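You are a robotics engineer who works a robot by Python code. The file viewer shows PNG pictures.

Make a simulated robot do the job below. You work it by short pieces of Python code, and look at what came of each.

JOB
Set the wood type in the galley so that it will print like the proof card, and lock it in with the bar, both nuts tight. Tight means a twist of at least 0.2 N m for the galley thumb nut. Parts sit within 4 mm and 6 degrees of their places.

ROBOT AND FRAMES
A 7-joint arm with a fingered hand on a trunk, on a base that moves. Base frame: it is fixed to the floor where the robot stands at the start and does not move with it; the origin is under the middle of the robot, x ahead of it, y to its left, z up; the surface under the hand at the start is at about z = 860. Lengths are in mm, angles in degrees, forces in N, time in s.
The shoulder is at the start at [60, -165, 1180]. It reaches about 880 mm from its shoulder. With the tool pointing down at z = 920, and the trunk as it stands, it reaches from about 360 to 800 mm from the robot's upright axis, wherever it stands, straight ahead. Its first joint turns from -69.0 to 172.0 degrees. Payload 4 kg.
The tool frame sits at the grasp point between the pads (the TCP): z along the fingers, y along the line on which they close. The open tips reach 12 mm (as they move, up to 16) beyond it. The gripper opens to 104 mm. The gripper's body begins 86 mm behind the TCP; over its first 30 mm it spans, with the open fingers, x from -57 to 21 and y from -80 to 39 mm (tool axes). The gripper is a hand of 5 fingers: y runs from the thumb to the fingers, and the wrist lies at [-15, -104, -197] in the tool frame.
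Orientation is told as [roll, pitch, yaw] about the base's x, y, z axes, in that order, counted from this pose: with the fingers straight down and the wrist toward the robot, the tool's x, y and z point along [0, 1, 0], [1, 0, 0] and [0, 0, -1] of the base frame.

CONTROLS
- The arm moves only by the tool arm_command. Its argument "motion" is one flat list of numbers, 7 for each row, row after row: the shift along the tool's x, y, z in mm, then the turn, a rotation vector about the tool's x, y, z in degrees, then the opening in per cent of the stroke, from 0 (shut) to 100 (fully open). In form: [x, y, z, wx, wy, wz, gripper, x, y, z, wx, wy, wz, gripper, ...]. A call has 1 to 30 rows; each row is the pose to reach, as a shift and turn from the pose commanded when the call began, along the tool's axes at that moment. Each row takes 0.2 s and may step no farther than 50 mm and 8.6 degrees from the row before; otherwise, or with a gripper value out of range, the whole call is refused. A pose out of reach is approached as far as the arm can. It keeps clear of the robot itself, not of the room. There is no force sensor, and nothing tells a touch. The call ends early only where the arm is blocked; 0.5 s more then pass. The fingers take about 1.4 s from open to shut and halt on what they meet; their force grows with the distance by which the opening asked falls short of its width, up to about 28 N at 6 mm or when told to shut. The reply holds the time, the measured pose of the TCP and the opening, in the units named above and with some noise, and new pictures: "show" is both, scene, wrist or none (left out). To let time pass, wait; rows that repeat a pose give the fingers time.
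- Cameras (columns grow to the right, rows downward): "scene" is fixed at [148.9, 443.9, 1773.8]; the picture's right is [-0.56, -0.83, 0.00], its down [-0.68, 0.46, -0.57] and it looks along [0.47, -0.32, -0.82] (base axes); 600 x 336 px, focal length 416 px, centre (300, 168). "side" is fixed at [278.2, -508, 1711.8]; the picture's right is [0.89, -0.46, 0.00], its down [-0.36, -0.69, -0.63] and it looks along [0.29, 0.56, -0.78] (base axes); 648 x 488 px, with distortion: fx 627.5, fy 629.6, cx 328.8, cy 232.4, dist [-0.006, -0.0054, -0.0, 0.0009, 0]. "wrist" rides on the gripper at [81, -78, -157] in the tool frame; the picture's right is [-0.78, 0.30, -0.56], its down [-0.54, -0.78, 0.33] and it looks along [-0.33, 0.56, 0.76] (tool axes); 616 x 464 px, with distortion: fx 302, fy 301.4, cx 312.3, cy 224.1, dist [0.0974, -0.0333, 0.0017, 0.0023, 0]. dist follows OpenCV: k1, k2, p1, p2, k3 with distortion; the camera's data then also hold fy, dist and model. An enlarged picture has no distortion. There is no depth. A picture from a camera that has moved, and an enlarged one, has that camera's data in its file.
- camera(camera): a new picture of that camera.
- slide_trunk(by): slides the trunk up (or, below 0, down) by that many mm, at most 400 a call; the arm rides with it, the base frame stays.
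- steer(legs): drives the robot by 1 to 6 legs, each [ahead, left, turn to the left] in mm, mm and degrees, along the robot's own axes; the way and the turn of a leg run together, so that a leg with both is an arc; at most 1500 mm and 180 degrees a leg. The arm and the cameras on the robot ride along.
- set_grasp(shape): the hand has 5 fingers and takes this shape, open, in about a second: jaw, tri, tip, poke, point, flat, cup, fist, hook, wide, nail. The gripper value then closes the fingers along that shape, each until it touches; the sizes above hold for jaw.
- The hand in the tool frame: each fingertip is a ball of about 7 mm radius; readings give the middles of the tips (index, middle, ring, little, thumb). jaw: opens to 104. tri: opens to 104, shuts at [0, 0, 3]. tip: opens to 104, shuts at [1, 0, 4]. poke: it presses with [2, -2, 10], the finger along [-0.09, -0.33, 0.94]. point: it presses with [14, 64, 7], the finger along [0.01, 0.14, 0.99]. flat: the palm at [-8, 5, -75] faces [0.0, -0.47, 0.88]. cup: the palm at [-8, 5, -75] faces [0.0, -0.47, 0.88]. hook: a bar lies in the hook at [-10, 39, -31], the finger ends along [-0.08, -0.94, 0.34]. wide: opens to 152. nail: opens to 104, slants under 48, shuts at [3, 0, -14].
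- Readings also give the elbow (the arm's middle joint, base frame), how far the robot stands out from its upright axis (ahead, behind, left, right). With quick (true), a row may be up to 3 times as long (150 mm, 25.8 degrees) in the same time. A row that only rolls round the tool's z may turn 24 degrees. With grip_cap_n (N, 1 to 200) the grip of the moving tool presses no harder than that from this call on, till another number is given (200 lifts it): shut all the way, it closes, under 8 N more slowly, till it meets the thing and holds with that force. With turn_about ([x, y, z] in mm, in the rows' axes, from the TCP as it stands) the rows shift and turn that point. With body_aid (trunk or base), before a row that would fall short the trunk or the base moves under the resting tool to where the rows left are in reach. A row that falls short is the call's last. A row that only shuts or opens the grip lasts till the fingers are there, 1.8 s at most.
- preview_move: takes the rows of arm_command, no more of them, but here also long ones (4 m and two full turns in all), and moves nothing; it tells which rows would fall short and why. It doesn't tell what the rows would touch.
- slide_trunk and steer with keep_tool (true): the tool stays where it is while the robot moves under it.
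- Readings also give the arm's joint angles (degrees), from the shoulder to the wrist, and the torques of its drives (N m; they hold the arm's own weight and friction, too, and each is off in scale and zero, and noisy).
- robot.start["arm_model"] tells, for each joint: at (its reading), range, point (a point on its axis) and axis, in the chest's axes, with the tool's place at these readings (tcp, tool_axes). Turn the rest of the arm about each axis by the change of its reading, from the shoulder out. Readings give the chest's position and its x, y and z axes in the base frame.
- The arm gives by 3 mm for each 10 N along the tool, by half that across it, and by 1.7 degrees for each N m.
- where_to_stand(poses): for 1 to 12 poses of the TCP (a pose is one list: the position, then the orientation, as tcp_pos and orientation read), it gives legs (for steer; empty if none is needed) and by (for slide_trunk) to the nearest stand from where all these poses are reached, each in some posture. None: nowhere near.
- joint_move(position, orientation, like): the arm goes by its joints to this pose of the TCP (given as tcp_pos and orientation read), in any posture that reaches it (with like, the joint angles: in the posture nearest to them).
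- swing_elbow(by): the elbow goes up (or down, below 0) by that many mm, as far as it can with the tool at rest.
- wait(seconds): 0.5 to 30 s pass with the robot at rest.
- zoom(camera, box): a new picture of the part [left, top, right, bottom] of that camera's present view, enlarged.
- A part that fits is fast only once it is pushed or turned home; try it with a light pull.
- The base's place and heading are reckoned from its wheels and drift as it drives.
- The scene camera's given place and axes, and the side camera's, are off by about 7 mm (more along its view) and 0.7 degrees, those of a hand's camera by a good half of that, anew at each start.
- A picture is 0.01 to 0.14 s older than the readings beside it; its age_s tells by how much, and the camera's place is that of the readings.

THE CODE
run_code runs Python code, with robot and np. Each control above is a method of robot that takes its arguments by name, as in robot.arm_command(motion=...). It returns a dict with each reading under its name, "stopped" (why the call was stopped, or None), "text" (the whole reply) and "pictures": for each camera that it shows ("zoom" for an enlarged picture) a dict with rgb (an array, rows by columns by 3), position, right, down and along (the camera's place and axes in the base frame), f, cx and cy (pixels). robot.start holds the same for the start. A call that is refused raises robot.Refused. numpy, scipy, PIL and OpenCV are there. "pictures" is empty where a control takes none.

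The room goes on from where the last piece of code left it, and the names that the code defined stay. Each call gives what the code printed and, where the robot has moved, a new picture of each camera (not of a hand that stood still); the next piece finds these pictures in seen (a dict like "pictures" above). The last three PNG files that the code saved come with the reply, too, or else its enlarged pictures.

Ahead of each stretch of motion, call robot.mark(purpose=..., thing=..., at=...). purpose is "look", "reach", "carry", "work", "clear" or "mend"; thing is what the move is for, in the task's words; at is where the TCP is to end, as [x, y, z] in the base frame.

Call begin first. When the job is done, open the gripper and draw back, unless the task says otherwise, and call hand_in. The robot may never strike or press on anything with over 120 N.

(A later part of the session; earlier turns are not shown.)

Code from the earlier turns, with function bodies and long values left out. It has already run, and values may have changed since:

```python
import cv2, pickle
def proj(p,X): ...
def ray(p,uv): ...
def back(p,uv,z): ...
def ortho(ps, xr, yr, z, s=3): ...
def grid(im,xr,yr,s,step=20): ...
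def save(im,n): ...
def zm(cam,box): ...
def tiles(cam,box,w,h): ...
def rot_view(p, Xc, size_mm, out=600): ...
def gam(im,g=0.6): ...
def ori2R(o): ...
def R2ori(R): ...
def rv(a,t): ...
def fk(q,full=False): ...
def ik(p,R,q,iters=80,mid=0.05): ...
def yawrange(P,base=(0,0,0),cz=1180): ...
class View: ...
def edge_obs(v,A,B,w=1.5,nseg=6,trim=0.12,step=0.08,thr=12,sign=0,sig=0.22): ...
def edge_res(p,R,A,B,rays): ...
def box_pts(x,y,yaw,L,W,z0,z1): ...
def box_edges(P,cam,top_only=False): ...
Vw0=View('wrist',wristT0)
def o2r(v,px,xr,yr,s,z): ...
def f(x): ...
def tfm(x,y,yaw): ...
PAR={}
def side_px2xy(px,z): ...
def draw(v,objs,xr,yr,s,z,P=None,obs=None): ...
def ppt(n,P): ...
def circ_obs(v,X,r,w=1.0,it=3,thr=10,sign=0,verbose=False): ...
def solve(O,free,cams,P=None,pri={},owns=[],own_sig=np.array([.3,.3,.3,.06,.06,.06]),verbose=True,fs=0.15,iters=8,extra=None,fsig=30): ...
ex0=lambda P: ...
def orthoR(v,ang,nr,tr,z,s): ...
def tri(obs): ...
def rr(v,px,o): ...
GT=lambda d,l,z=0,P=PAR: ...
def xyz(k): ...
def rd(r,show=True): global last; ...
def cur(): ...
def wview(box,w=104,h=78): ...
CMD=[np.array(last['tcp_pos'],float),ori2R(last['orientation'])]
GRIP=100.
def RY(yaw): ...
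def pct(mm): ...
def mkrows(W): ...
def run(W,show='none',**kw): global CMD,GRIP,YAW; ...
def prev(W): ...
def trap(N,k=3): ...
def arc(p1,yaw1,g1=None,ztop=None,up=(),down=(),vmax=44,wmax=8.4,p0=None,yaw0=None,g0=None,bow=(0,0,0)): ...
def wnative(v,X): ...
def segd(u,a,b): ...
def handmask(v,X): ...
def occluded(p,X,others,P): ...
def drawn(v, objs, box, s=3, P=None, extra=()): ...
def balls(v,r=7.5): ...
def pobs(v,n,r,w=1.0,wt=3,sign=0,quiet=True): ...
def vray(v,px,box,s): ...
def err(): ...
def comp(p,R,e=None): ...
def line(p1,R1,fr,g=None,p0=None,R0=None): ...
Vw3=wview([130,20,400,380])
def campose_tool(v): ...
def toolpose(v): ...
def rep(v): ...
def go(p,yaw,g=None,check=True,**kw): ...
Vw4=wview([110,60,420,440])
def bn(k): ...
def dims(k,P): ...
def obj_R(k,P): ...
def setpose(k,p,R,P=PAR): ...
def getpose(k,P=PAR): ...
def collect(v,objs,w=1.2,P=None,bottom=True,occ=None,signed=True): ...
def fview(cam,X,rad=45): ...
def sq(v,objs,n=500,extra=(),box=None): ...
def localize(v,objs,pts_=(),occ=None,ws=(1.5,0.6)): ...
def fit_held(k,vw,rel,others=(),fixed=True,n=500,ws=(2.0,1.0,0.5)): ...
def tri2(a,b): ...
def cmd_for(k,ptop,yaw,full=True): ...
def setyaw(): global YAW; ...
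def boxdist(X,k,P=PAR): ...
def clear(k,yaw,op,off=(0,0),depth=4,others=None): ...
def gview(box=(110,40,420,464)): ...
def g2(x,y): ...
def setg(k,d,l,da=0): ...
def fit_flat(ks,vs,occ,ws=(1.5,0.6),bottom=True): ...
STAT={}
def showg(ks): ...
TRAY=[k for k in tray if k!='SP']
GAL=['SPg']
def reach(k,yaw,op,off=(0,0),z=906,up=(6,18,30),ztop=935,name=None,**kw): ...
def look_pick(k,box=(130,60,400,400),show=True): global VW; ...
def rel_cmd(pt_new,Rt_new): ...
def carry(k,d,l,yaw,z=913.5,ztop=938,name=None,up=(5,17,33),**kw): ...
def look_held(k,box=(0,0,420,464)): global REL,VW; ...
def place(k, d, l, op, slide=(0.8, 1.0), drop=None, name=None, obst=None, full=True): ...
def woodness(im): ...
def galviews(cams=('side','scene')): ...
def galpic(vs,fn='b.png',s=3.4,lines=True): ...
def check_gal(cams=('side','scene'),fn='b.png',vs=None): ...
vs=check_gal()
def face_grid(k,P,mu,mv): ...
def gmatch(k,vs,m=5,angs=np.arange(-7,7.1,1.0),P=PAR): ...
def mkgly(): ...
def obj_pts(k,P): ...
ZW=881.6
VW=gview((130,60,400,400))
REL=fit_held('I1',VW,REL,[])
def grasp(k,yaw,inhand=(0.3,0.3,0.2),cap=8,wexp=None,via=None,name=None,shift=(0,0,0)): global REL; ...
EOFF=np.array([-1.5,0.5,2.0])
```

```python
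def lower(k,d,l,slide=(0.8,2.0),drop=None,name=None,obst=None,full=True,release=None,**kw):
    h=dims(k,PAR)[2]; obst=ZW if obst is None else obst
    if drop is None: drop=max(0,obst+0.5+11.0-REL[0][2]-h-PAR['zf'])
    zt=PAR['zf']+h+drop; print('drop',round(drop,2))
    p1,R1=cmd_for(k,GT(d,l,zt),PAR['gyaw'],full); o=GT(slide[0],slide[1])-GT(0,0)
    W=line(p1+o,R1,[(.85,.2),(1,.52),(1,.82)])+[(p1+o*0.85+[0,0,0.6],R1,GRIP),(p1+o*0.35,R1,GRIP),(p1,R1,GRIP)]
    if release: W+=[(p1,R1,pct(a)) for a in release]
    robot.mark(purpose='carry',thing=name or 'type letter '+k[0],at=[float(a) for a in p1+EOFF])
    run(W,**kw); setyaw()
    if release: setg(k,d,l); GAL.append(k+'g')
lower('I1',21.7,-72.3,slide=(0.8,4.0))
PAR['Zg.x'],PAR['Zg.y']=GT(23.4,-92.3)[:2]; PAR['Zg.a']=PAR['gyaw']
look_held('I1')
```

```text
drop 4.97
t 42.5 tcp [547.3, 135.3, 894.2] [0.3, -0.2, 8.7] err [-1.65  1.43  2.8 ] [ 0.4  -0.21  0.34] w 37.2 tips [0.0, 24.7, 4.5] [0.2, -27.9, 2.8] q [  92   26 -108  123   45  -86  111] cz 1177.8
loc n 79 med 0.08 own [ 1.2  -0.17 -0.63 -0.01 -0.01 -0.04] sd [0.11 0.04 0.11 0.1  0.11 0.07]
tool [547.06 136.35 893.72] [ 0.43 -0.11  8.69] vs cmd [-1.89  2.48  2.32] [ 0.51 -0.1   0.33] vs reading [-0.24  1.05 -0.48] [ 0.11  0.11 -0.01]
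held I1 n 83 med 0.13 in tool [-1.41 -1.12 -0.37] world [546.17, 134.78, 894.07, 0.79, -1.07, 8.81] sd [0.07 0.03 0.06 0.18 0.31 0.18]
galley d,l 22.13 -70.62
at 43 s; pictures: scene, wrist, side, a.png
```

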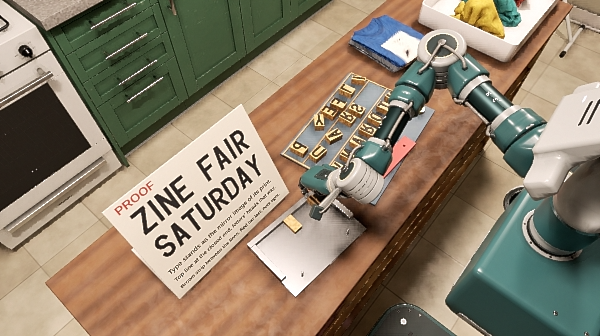

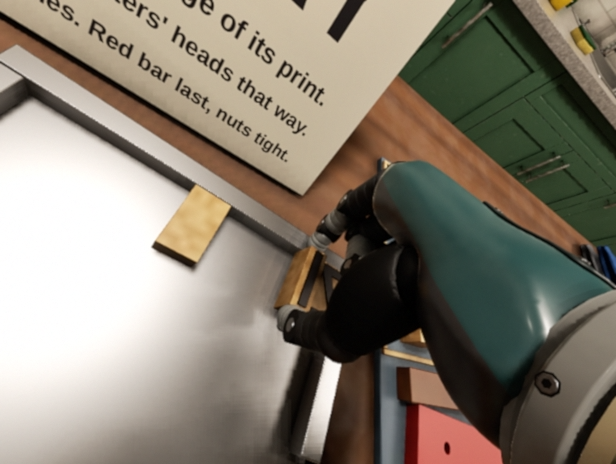

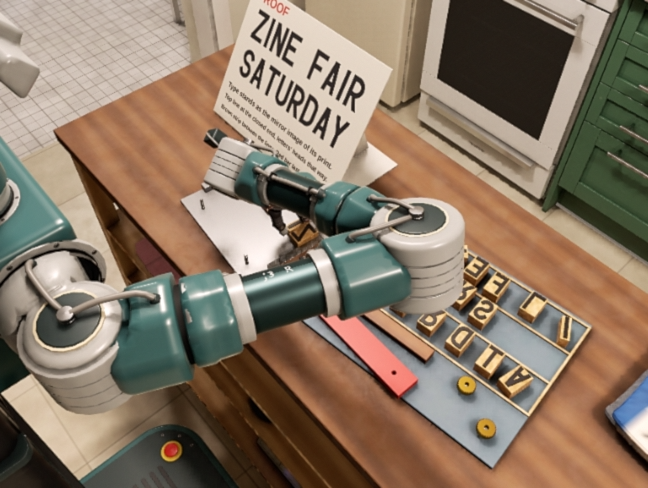

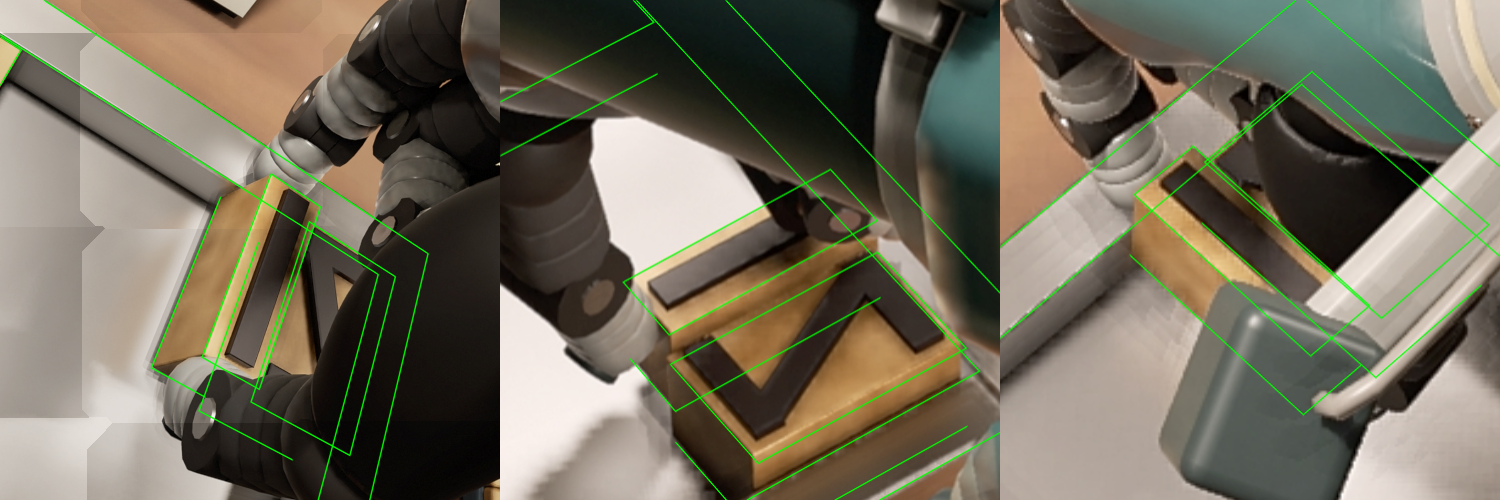

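```python
p1=CMD[0]+GT(-0.5,-1.8,-0.5)-GT(0,0,0)
run([(p1,CMD[1],GRIP),(p1,CMD[1],GRIP),(p1,CMD[1],pct(48))]); setg('I1',21.7,-72.3); GAL.append('I1g')
VW=gview((0,0,420,464)); localize(VW,['G','SPg'],['s1','s2']); rep(VW)
vs=[VW,fview('side',GT(22,-80,885)),fview('scene',GT(22,-80,885))]
for k in('Zg','I1g'): STAT[k]=gmatch(k,vs)
showg(GAL)
save(np.hstack([sq(VW,GAL,box=[225,190,385,350])]+[sq(v,GAL) for v in vs[1:]]),'a.png')
```

```text
t 44.4 tcp [546.8, 134.1, 894.9] [0.2, -0.2, 8.6] err [-2.93  1.93  4.  ] [ 0.3  -0.22  0.24] w 47.6 tips [0.0, 31.3, 3.7] [0.6, -33.0, 2.8] q [  92   26 -108  123   45  -86  110] cz 1177.7
loc n 69 med 0.065 own [ 1.58  0.04 -0.16  0.04 -0.04 -0.13] sd [0.09 0.05 0.1  0.1  0.11 0.06]
tool [547.68 133.73 893.72] [ 0.24 -0.31  8.55] vs cmd [-2.05  1.55  2.82] [ 0.35 -0.32  0.19] vs reading [ 0.88 -0.37 -1.18] [ 0.05 -0.1  -0.05]
SPg depth 0.54..42.52 lat -7.70..16.19 yaw 0.04 (48, np.float64(0.08))
Zg depth 2.29..44.26 lat -104.63..-78.69 yaw 0.50 (array([0.26, 0.01, 0.42]), array([0.12, 0.64, 0.5 ]))
I1g depth 1.63..43.61 lat -78.06..-64.18 yaw 0.97 (array([0.03, 0.09, 0.26]), array([-0.92,  1.18,  0.97]))
at 44 s; pictures: scene, wrist, side, a.png
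```

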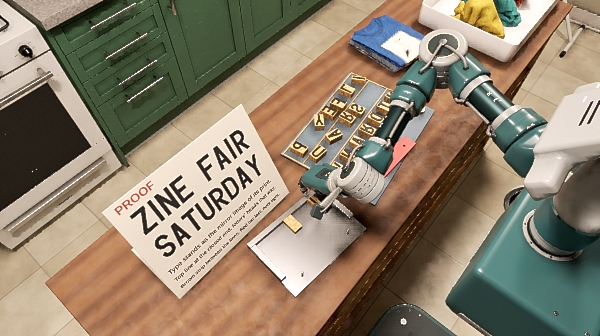

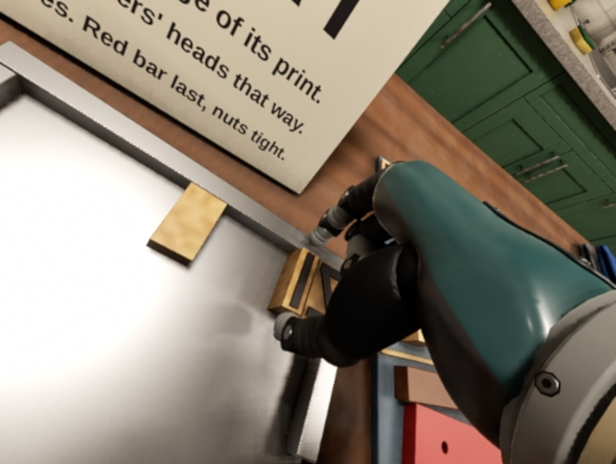

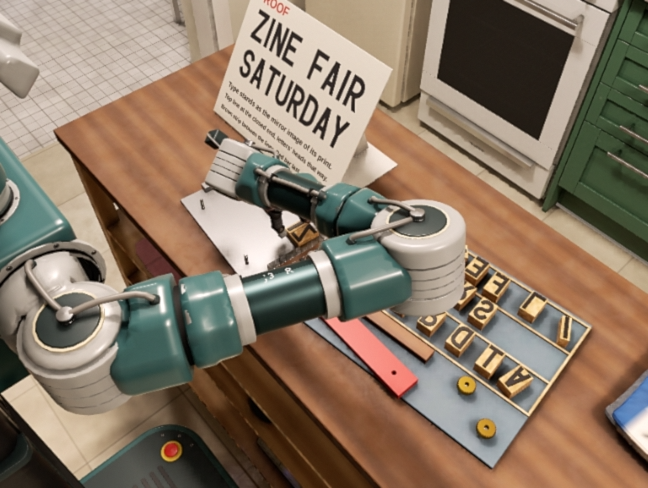

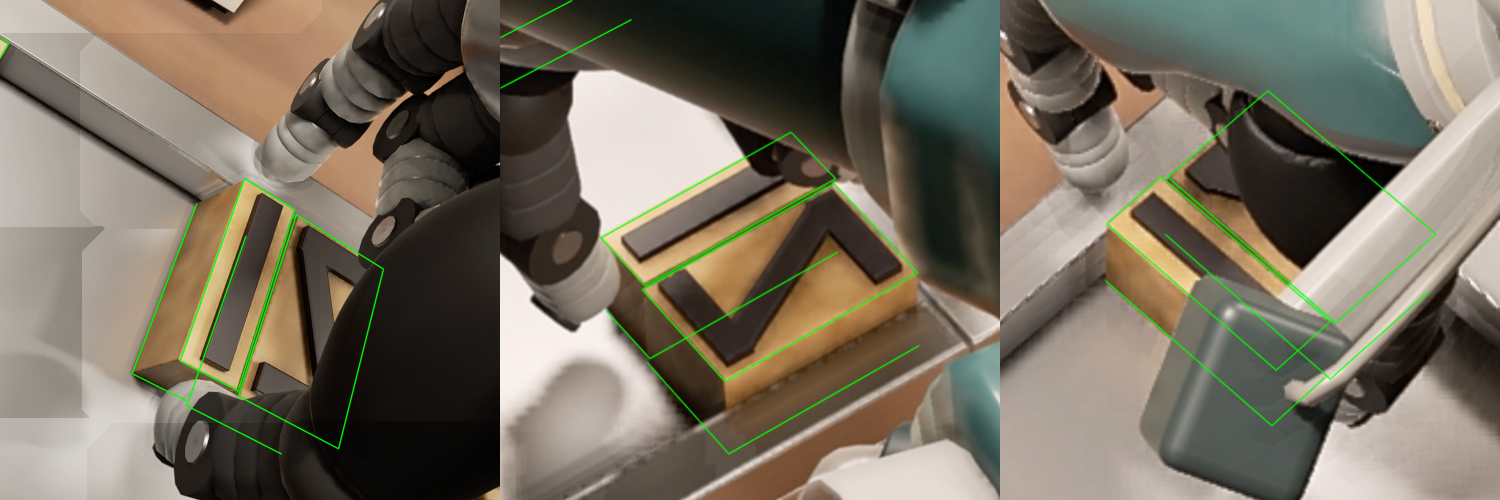

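```python
def planepic(v,o,ex,ey,xr,yr,s):
    a=np.arange(xr[0],xr[1],1/s)[None,:,None]; b=np.arange(yr[1],yr[0],-1/s)[:,None,None]
    im=gam(np.nan_to_num(v.sample(o+a*ex+b*ey)).astype(np.uint8),0.8)
    for x in range(int(np.ceil(xr[0])),int(xr[1])+1):
        c=int((x-xr[0])*s); cv2.line(im,(c,0),(c,14 if x%5==0 else 6),(255,0,0),1)
        if x%5==0: cv2.putText(im,str(x),(c-12,28),0,0.45,(255,0,0),1)
    for y in range(int(np.ceil(yr[0])),int(yr[1])+1):
        r=int((yr[1]-y)*s); cv2.line(im,(0,r),(14 if y%5==0 else 6,r),(255,0,0),1)
        if y%5==0: cv2.putText(im,str(y),(16,r+4),0,0.45,(255,0,0),1)
    return im
eL=GT(0,1)-GT(0,0); eD=GT(1,0)-GT(0,0); eZ=np.array([0,0,1.]); zf=PAR['zf']
a=planepic(VW,GT(105.9,0,zf),eL,eZ,(-124,-99),(-5,20),20)
b=planepic(Vw4,GT(105.9,0,zf),eL,eZ,(99,124),(-5,20),20)
c=planepic(Vw4,GT(0,0,zf+14),eL,eD,(99,124),(90,115),20)
d=planepic(VW,GT(0,0,zf+14),eL,eD,(-124,-99),(90,115),20)
e=planepic(Vw0,GT(0,0,zf+14),eL,eD,(99,124),(-16,9),20)
f_=planepic(Vw0,GT(105.9,0,zf),eL,eZ,(99,124),(-5,20),20)
save(np.vstack([np.hstack([a,b,f_]),np.hstack([d,c,e])]),'a.png')
Ts=tfm(PAR['ST.x'],PAR['ST.y'],PAR['ST.a']); Tb=tfm(PAR['BAR.x'],PAR['BAR.y'],PAR['BAR.a'])
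a=planepic(Vw3,Ts(0,0,PAR['zstrip']),Ts(1,0,0)-Ts(0,0,0),Ts(0,1,0)-Ts(0,0,0),(-25,25),(-112,-92),20)
b=planepic(Vw3,Tb(0,0,PAR['zbar']),Tb(1,0,0)-Tb(0,0,0),Tb(0,1,0)-Tb(0,0,0),(-25,25),(-112,-68),20)
save(np.vstack([a,b]),'b.png')
```

```text
at 44 s; pictures: a.png, b.png
```

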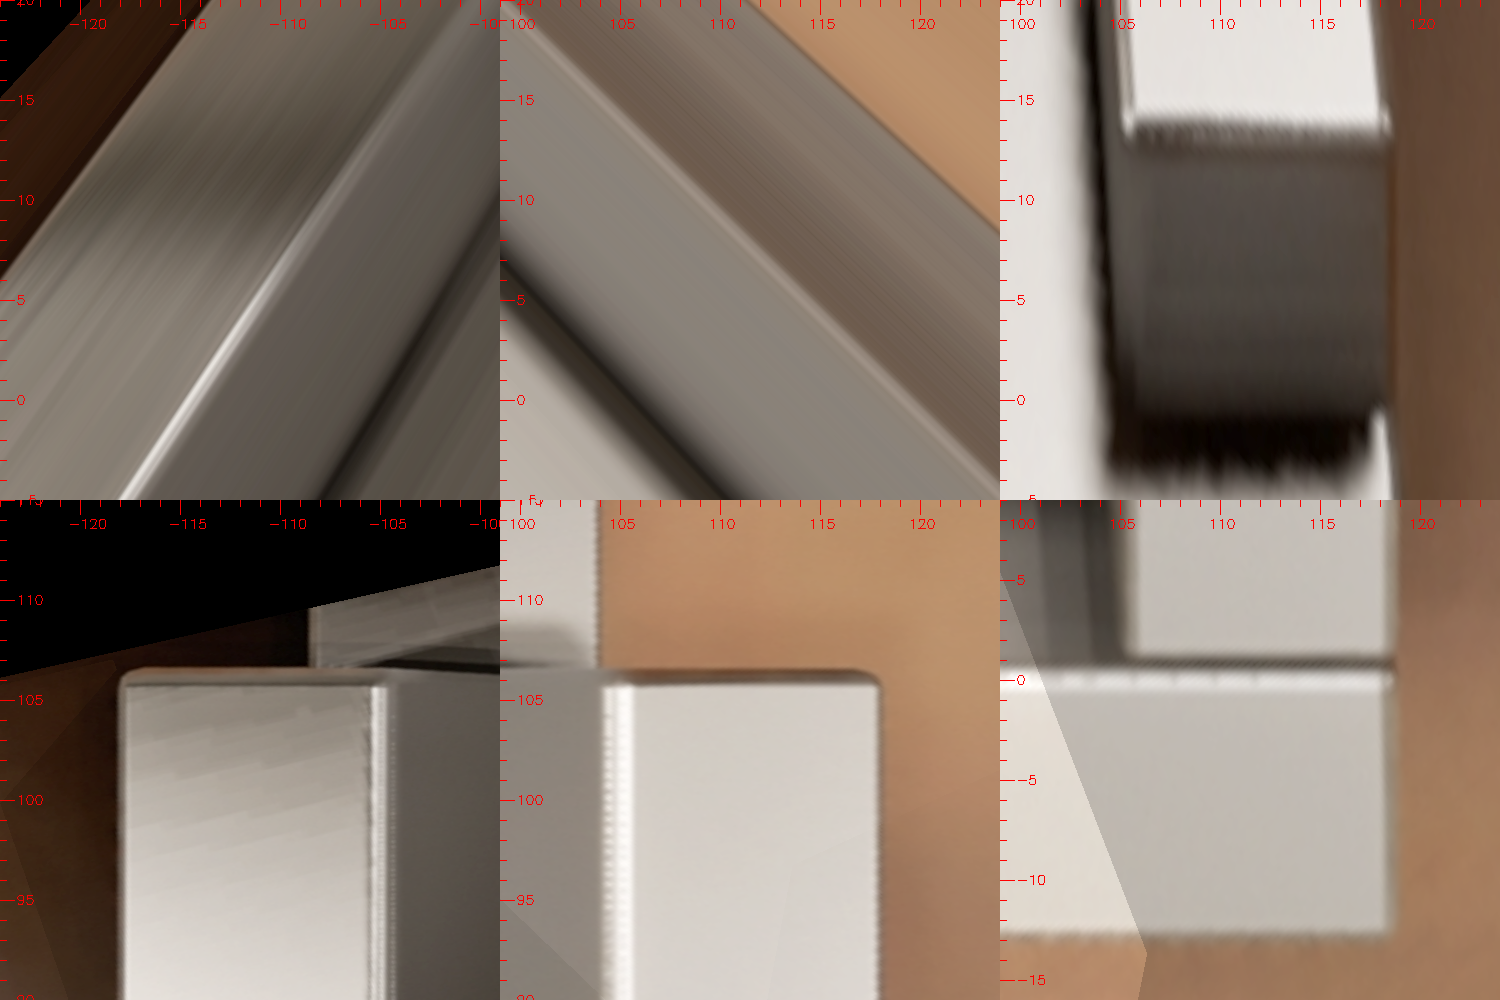

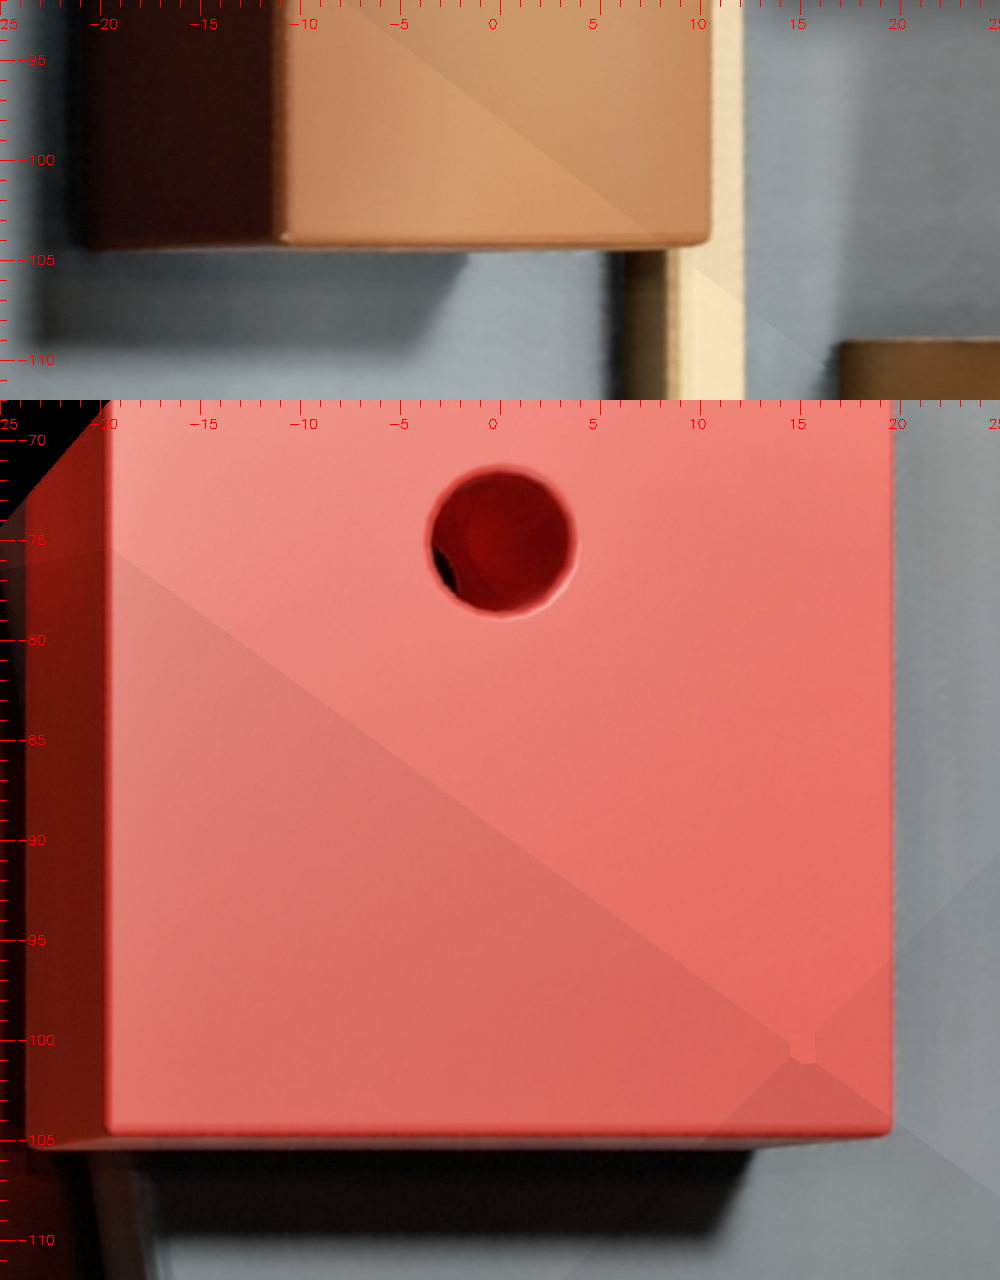

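```python
ESS_T=np.array([-1.0,0.6,1.4]); ESS_G=np.array([-1.9,1.4,2.3])
def lower(k,d,l,slide=(0.8,2.0),ztcp=894.2,name=None,full=True,release=None,ess=None,zt=None,**kw):
    h=dims(k,PAR)[2]; zt=max(ztcp-REL[0][2],PAR['zf']+h) if zt is None else zt; print('drop',round(zt-h-PAR['zf'],2))
    p1,R1=cmd_for(k,GT(d,l,zt),PAR['gyaw'],full); o=GT(slide[0],slide[1])-GT(0,0)
    e=toolpose(VW)[0]-VW.cmd[0]; ess=ESS_G if ess is None else ess; p1=p1+0.7*(e-ess)
    W=line(p1+o,R1,[(.85,.2),(1,.52),(1,.82)])+[(p1+o*0.8+[0,0,0.6],R1,GRIP),(p1+o*0.25,R1,GRIP),(p1,R1,GRIP)]
    if release: W+=[(p1,R1,GRIP),(p1,R1,pct(release))]
    robot.mark(purpose='carry',thing=name or 'type letter '+k[0],at=[float(a) for a in p1+ess])
    run(W,**kw); setyaw()
    if release: setg(k,d,l); GAL.append(k+'g')
def tshift(): return 0.6*(toolpose(VW)[0]-VW.cmd[0]-ESS_T)
print(clear('N',22,47,depth=3,others=TRAY),clear('E',22,47,off=(18,0),depth=3,others=TRAY),clear('E',22,47,off=(6,0),depth=3,others=TRAY))
EOFF=ESS_T.copy(); EYAW=0.3
reach('N',PAR['N.a'],47)
look_pick('N'); check_gal()
```

```text
[('U', np.float64(21.8)), ('ST', np.float64(1.4))] [('Y', np.float64(9.3)), ('R1', np.float64(6.6))] [('Y', np.float64(19.0)), ('R1', np.float64(-5.2))]
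t 47.4 tcp [613.3, -24.6, 905.4] [0.1, 0.3, 22.0] err [-1.1   1.15  0.8 ] [-0.02  0.32  0.28] w 48.3 tips [0.0, 31.3, 3.7] [0.5, -32.3, 3.1] q [  96   62 -113  127   45  -59   74] cz 1181.7
loc n 148 med 0.055 own [ 0.61 -0.46 -0.02 -0.06  0.05 -0.07] sd [0.05 0.03 0.1  0.06 0.07 0.02]
tool [613.35 -25.27 905.83] [ 0.13  0.17 22.04] vs cmd [-1.05  0.47  1.23] [0.05 0.21 0.32] vs reading [ 0.05 -0.67  0.43] [ 0.07 -0.11  0.04]
N in tool [ 0.06  0.14 17.33] dyaw 0.024554336641784857
SPg depth 0.74..42.71 lat -7.66..16.23 yaw 0.06 (48, np.float64(0.05))
Zg depth 2.27..44.24 lat -104.72..-78.78 yaw 0.52 (array([0.09, 0.01]), array([ 0.02, -0.09,  0.02]))
I1g depth 1.71..43.68 lat -77.75..-63.86 yaw 0.93 (array([0.03, 0.01]), array([-0.07,  0.32, -0.04]))
at 47 s; pictures: scene, wrist, side, a.png, b.png
```

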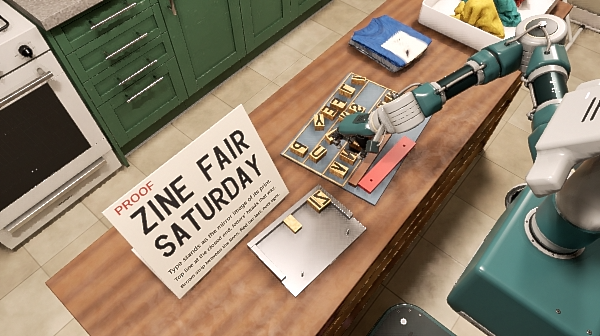

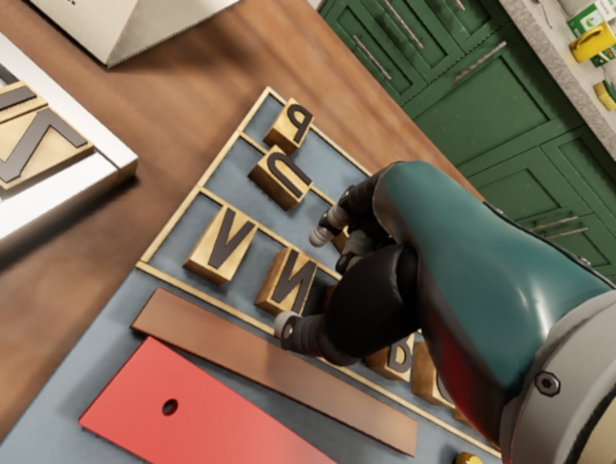

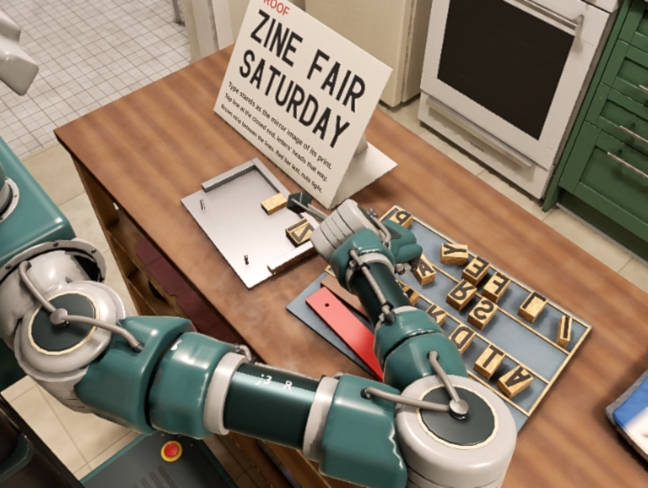

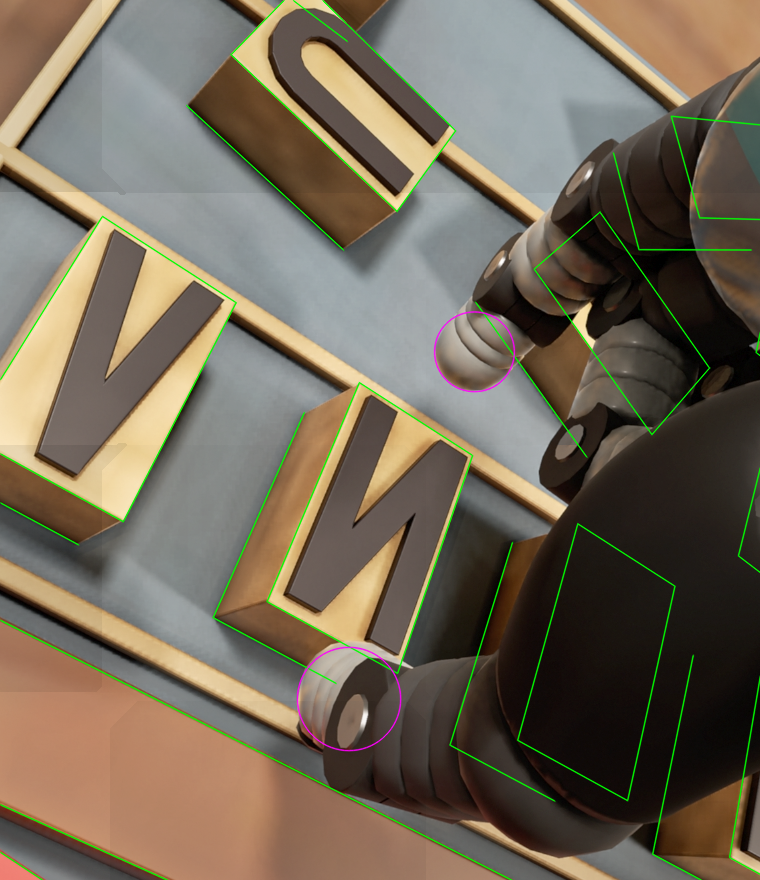

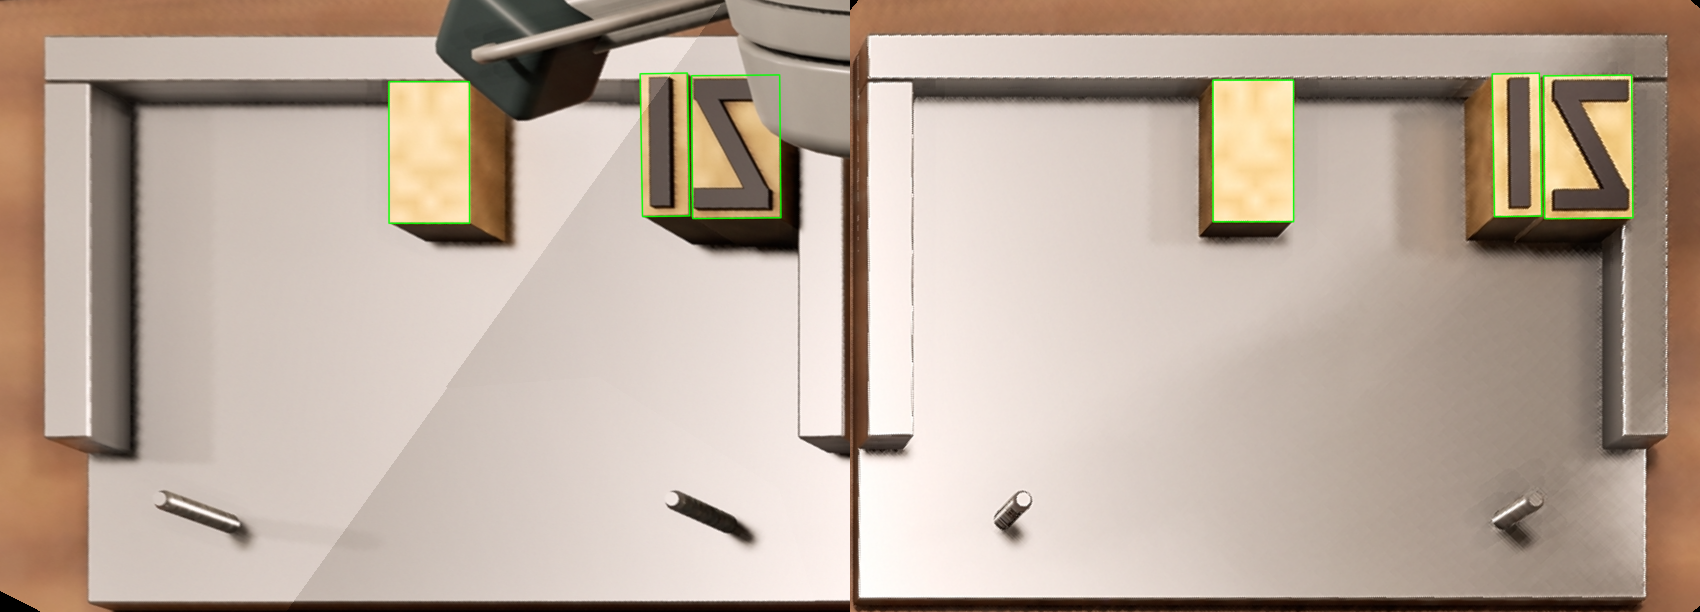

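```python
grasp('N',PAR['N.a'],inhand=(0.3,0.0,1.0),wexp=42,shift=tshift())
EOFF=np.array([-1.4,0.7,1.9]); EYAW=0.42
carry('N',23,-48,PAR['gyaw'])
look_held('N')
```

```text
t 49.7 tcp [613.3, -25.1, 890.1] [0.1, 0.3, 22.0] err [-1.23  0.88  1.93] [0.03 0.52 0.31] w 36.4 tips [-0.8, 25.3, 4.1] [-0.4, -28.3, 3.0] q [  94   62 -113  127   42  -58   75] cz 1181.7
t 52.9 tcp [541.7, 157.1, 912.7] [0.0, 0.1, 8.8] err [-1.48  1.12  1.1 ] [-0.02  0.1   0.14] w 35.9 tips [-0.8, 25.3, 4.1] [-0.4, -28.3, 3.0] q [  93   22 -106  121   49  -88  111] cz 1181.4
loc n 85 med 0.086 own [-0.34 -0.57  0.02  0.09 -0.03  0.1 ] sd [0.1  0.06 0.08 0.06 0.1  0.05]
tool [541.55 156.64 912.65] [ 0.24 -0.06  8.94] vs cmd [-1.64  0.66  1.05] [ 0.25 -0.03  0.28] vs reading [-0.15 -0.46 -0.05] [ 0.27 -0.12  0.14]
held N n 115 med 0.1 in tool [ 0.77 -0.53  1.23] world [540.9, 157.33, 911.43, -0.41, 0.18, 8.68] sd [0.05 0.03 0.05 0.14 0.2  0.12]
galley d,l 23.77 -47.52
at 53 s; pictures: scene, wrist, side, a.png
```

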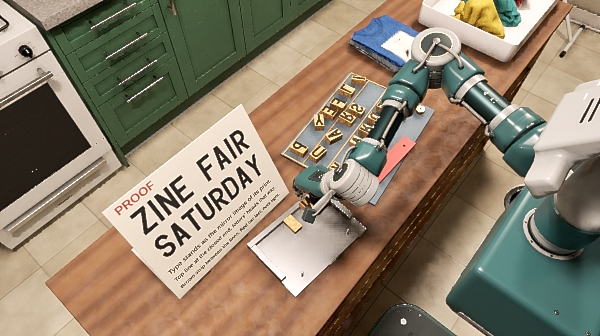

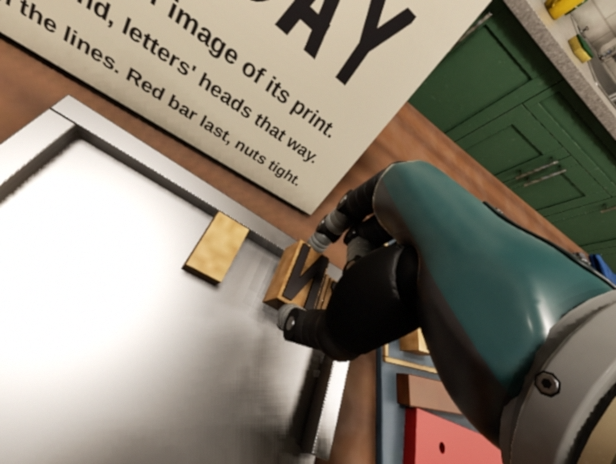

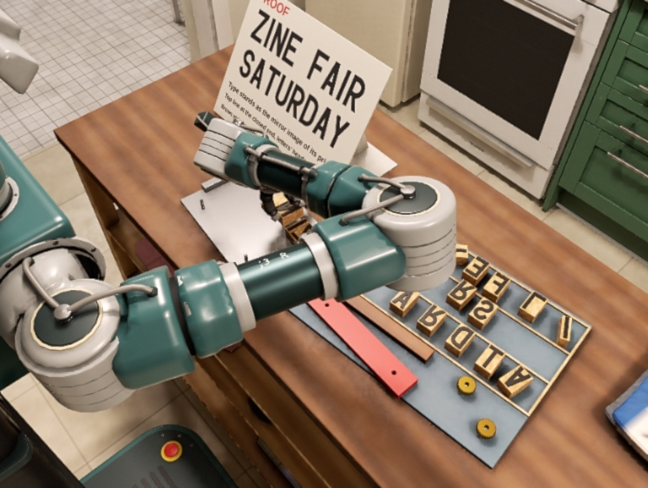

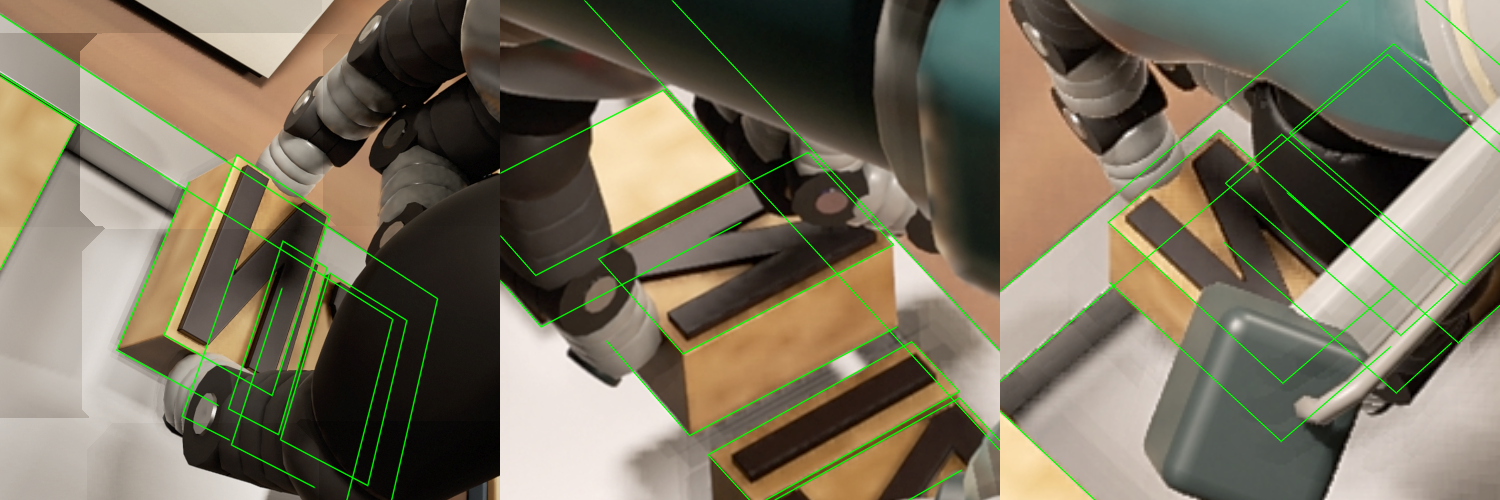

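```python
lower('N',22.0,-51.8,slide=(0.9,3.0),release=47)
EOFF=ESS_T.copy(); EYAW=0.3
reach('E',PAR['E.a'],46.5,off=(17,0))
look_pick('E'); check_gal()
```

```text
drop 4.4
t 55.7 tcp [542.7, 151.8, 894.1] [0.5, -0.1, 9.2] err [-3.09  0.28  1.83] [0.08 0.1  0.14] w 46.6 tips [-0.3, 30.9, 4.2] [-0.3, -32.0, 2.9] q [  92   23 -109  121   46  -86  112] cz 1179.1
t 59.1 tcp [758.9, -59.3, 905.3] [0.1, 0.3, 21.5] err [-3.    1.06  0.7 ] [-0.02  0.32 -0.15] w 46.6 tips [-0.3, 30.9, 4.2] [-0.3, -32.0, 2.9] q [  98   56 -112   98   64  -45   48] cz 1175.2
loc n 116 med 0.06 own [ 0.88 -1.61  0.01  0.01 -0.11  0.06] sd [0.05 0.04 0.1  0.08 0.08 0.03]
tool [760.71 -61.07 905.55] [ 0.1   0.19 21.62] vs cmd [-1.19 -0.71  0.95] [ 0.03  0.21 -0.03] vs reading [ 1.81 -1.77  0.25] [ 0.05 -0.1   0.12]
E in tool [-15.88   0.82  17.02] dyaw -0.32706011957098013
SPg depth 0.74..42.71 lat -7.65..16.24 yaw 0.05 (48, np.float64(0.06))
Zg depth 2.16..44.14 lat -104.70..-78.77 yaw 0.31 (array([0.01, 0.01]), array([ 0.11,  0.01, -0.21]))
I1g depth 1.43..43.40 lat -78.78..-64.90 yaw 0.13 (array([0.04, 0.01]), array([ 0.26, -1.04, -0.8 ]))
Ng depth 1.57..43.55 lat -64.86..-38.92 yaw 0.14 (array([0.02, 0.04]), array([-0.56, -0.09,  0.14]))
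at 59 s; pictures: scene, wrist, side, a.png, b.png
```

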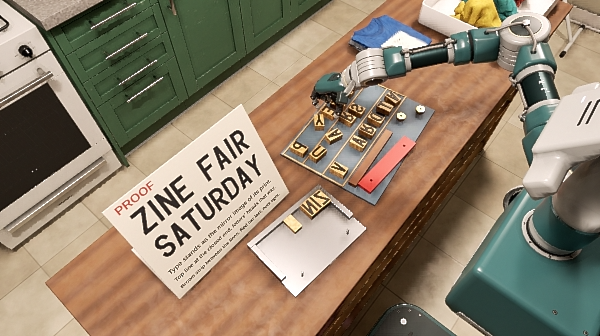

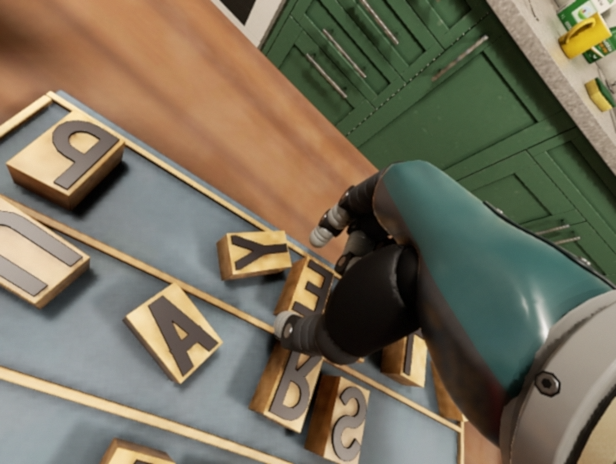

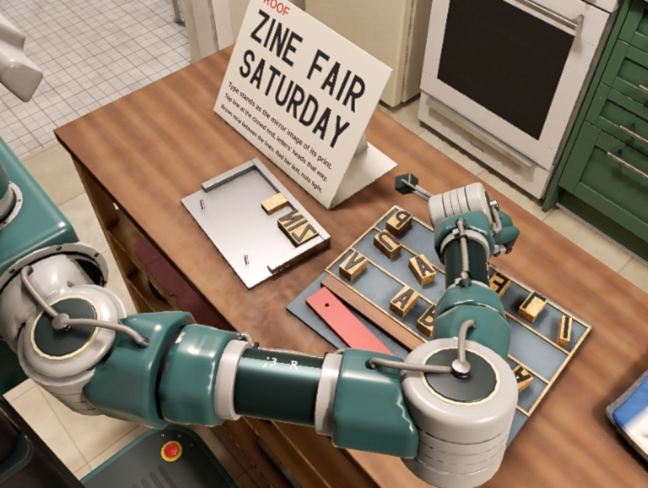

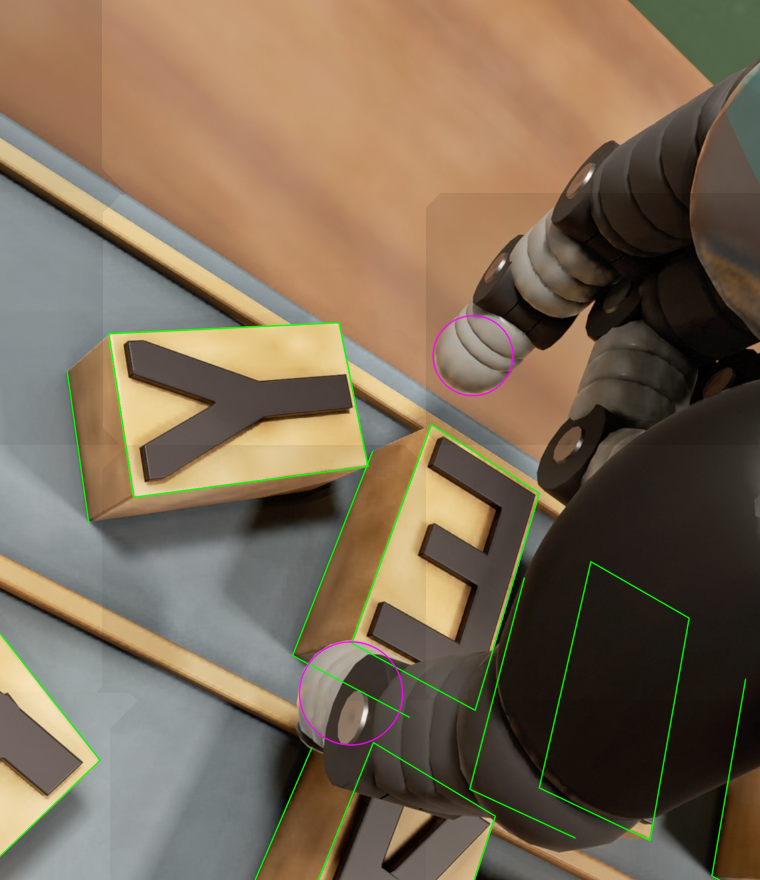

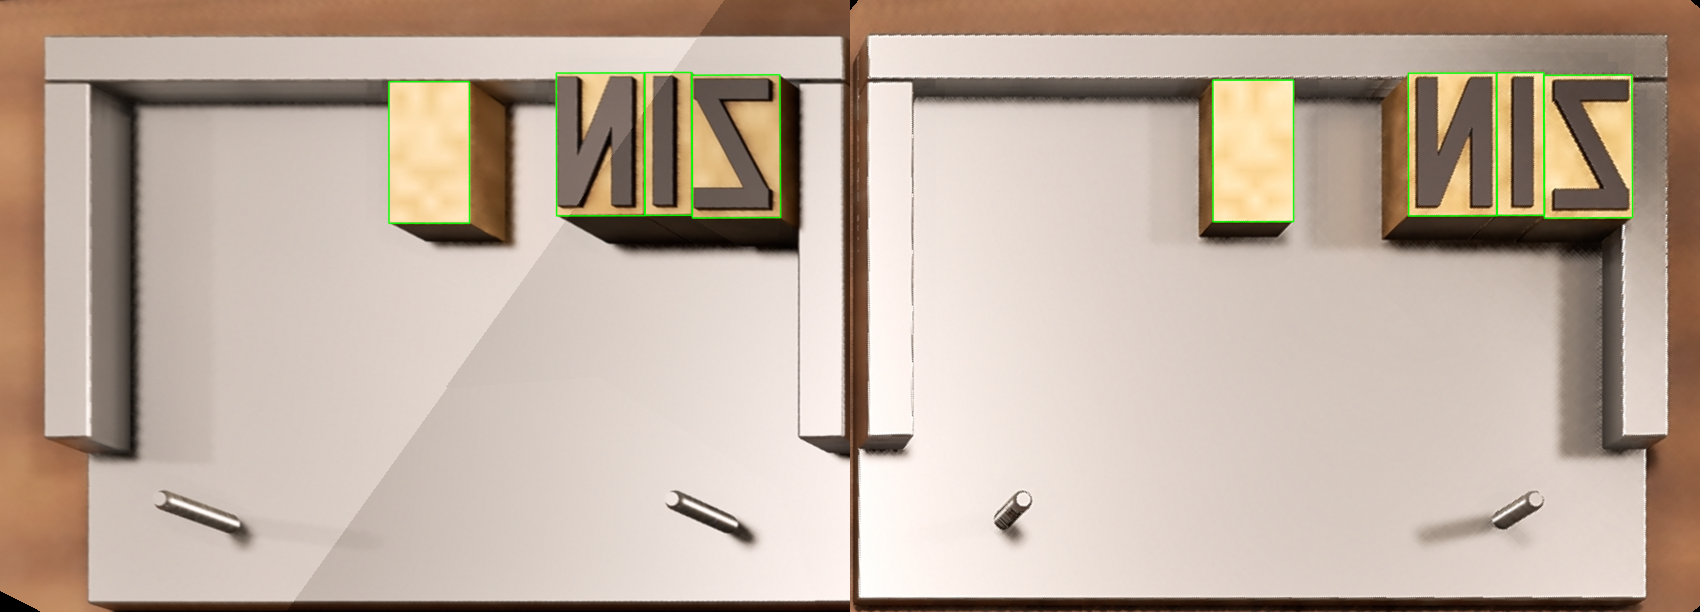

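```python
def viaE(p1,R1):
    o=R1@np.array([11.5,0,0]); W=line(p1+o,R1,[(.8,.28),(1,.65),(1,.92)])
    return W+[(p1+o*f,R1,GRIP) for f in(0.8,0.5,0.2,0.0)]
grasp('E',PAR['E.a'],inhand=(-4.5,0.0,0.8),wexp=41,shift=tshift(),via=viaE)
VW=gview((130,60,400,464)); localize(VW,[k for k in TRAY if k in('Y','A2','U','P','S','A1')],occ=TRAY); rep(VW)
REL=fit_held('E',VW,REL,[])
```

```text
t 61.8 tcp [763.7, -69.3, 890.0] [-0.4, 0.0, 22.0] err [-2.95  2.13  1.92] [-0.34  0.06  0.02] w 39.0 tips [-0.3, 25.1, 3.8] [0.6, -27.5, 2.5] q [  96   57 -113   96   63  -43   47] cz 1175.2
loc n 88 med 0.079 own [ 0.48 -1.44 -0.11  0.   -0.08  0.04] sd [0.05 0.04 0.1  0.06 0.11 0.04]
tool [765.02 -71.18 889.67] [-0.29 -0.06 22.08] vs cmd [-1.63  0.25  1.59] [-0.22  0.05  0.1 ] vs reading [ 1.32 -1.88 -0.33] [ 0.12 -0.02  0.08]
held E n 85 med 0.1 in tool [-4.55  0.07  0.41] world [766.8, -75.37, 889.28, 0.88, 1.5, 21.63] sd [0.08 0.05 0.1  0.17 0.23 0.17]
at 62 s; pictures: scene, wrist, side, a.png
```

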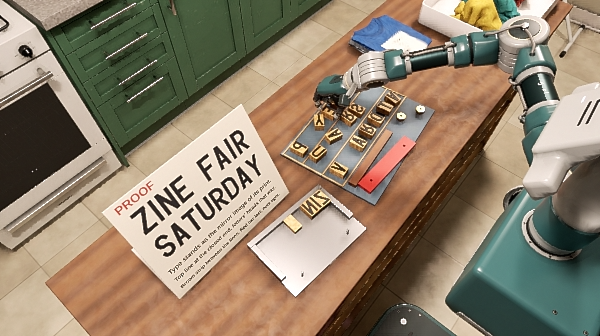

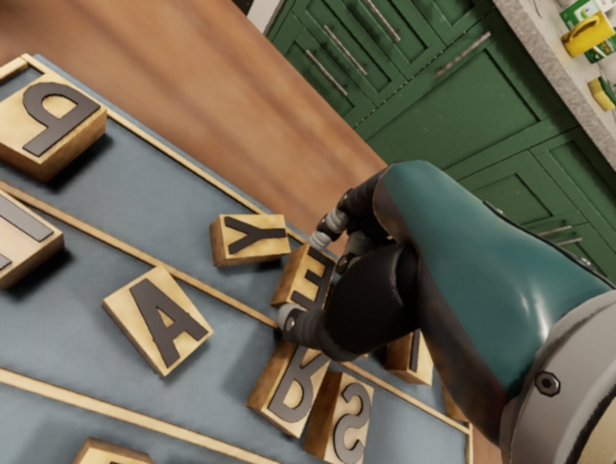

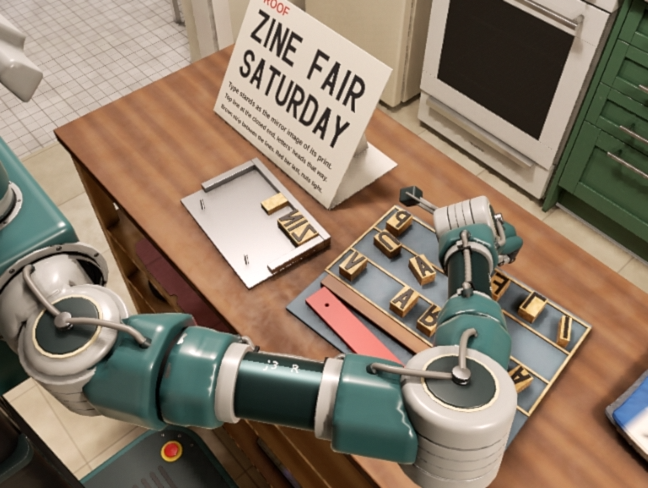

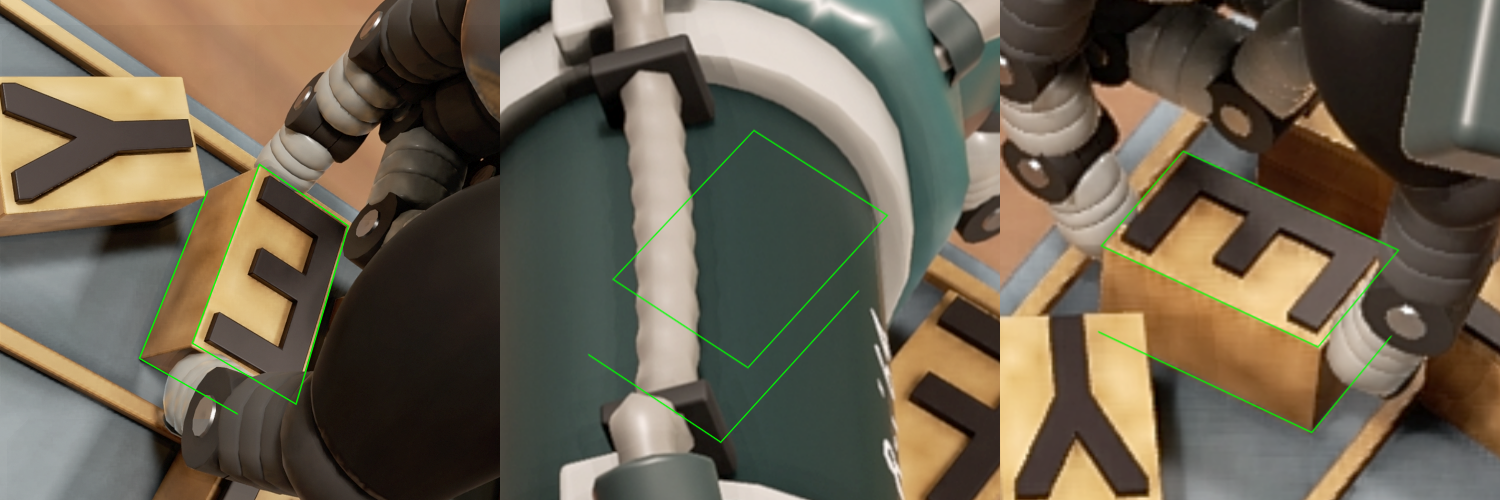

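```python
EOFF=np.array([-1.5,0.7,1.6]); EYAW=0.38
carry('E',23,-23.2,PAR['gyaw'])
look_held('E')
```

```text
t 65.3 tcp [535.9, 185.8, 912.8] [0.0, 0.1, 8.9] err [-2.63  0.55  0.9 ] [-0.02  0.1   0.2 ] w 38.9 tips [-0.3, 25.1, 3.8] [0.6, -27.5, 2.5] q [  94   17 -106  118   52  -88  112] cz 1175.9
loc n 101 med 0.059 own [ 0.54 -0.74  1.02  0.1  -0.07  0.03] sd [0.1  0.05 0.07 0.05 0.1  0.05]
tool [536.53 185.71 913.98] [ 0.1  -0.04  9.06] vs cmd [-2.    0.46  2.08] [ 0.1  -0.02  0.35] vs reading [ 0.63 -0.09  1.18] [ 0.12 -0.12  0.16]
held E n 112 med 0.13 in tool [-4.61  0.13  0.77] world [537.39, 181.18, 913.21, 0.96, 1.21, 9.44] sd [0.05 0.03 0.05 0.15 0.2  0.13]
galley d,l 23.48 -23.41
at 65 s; pictures: scene, wrist, side, a.png
```

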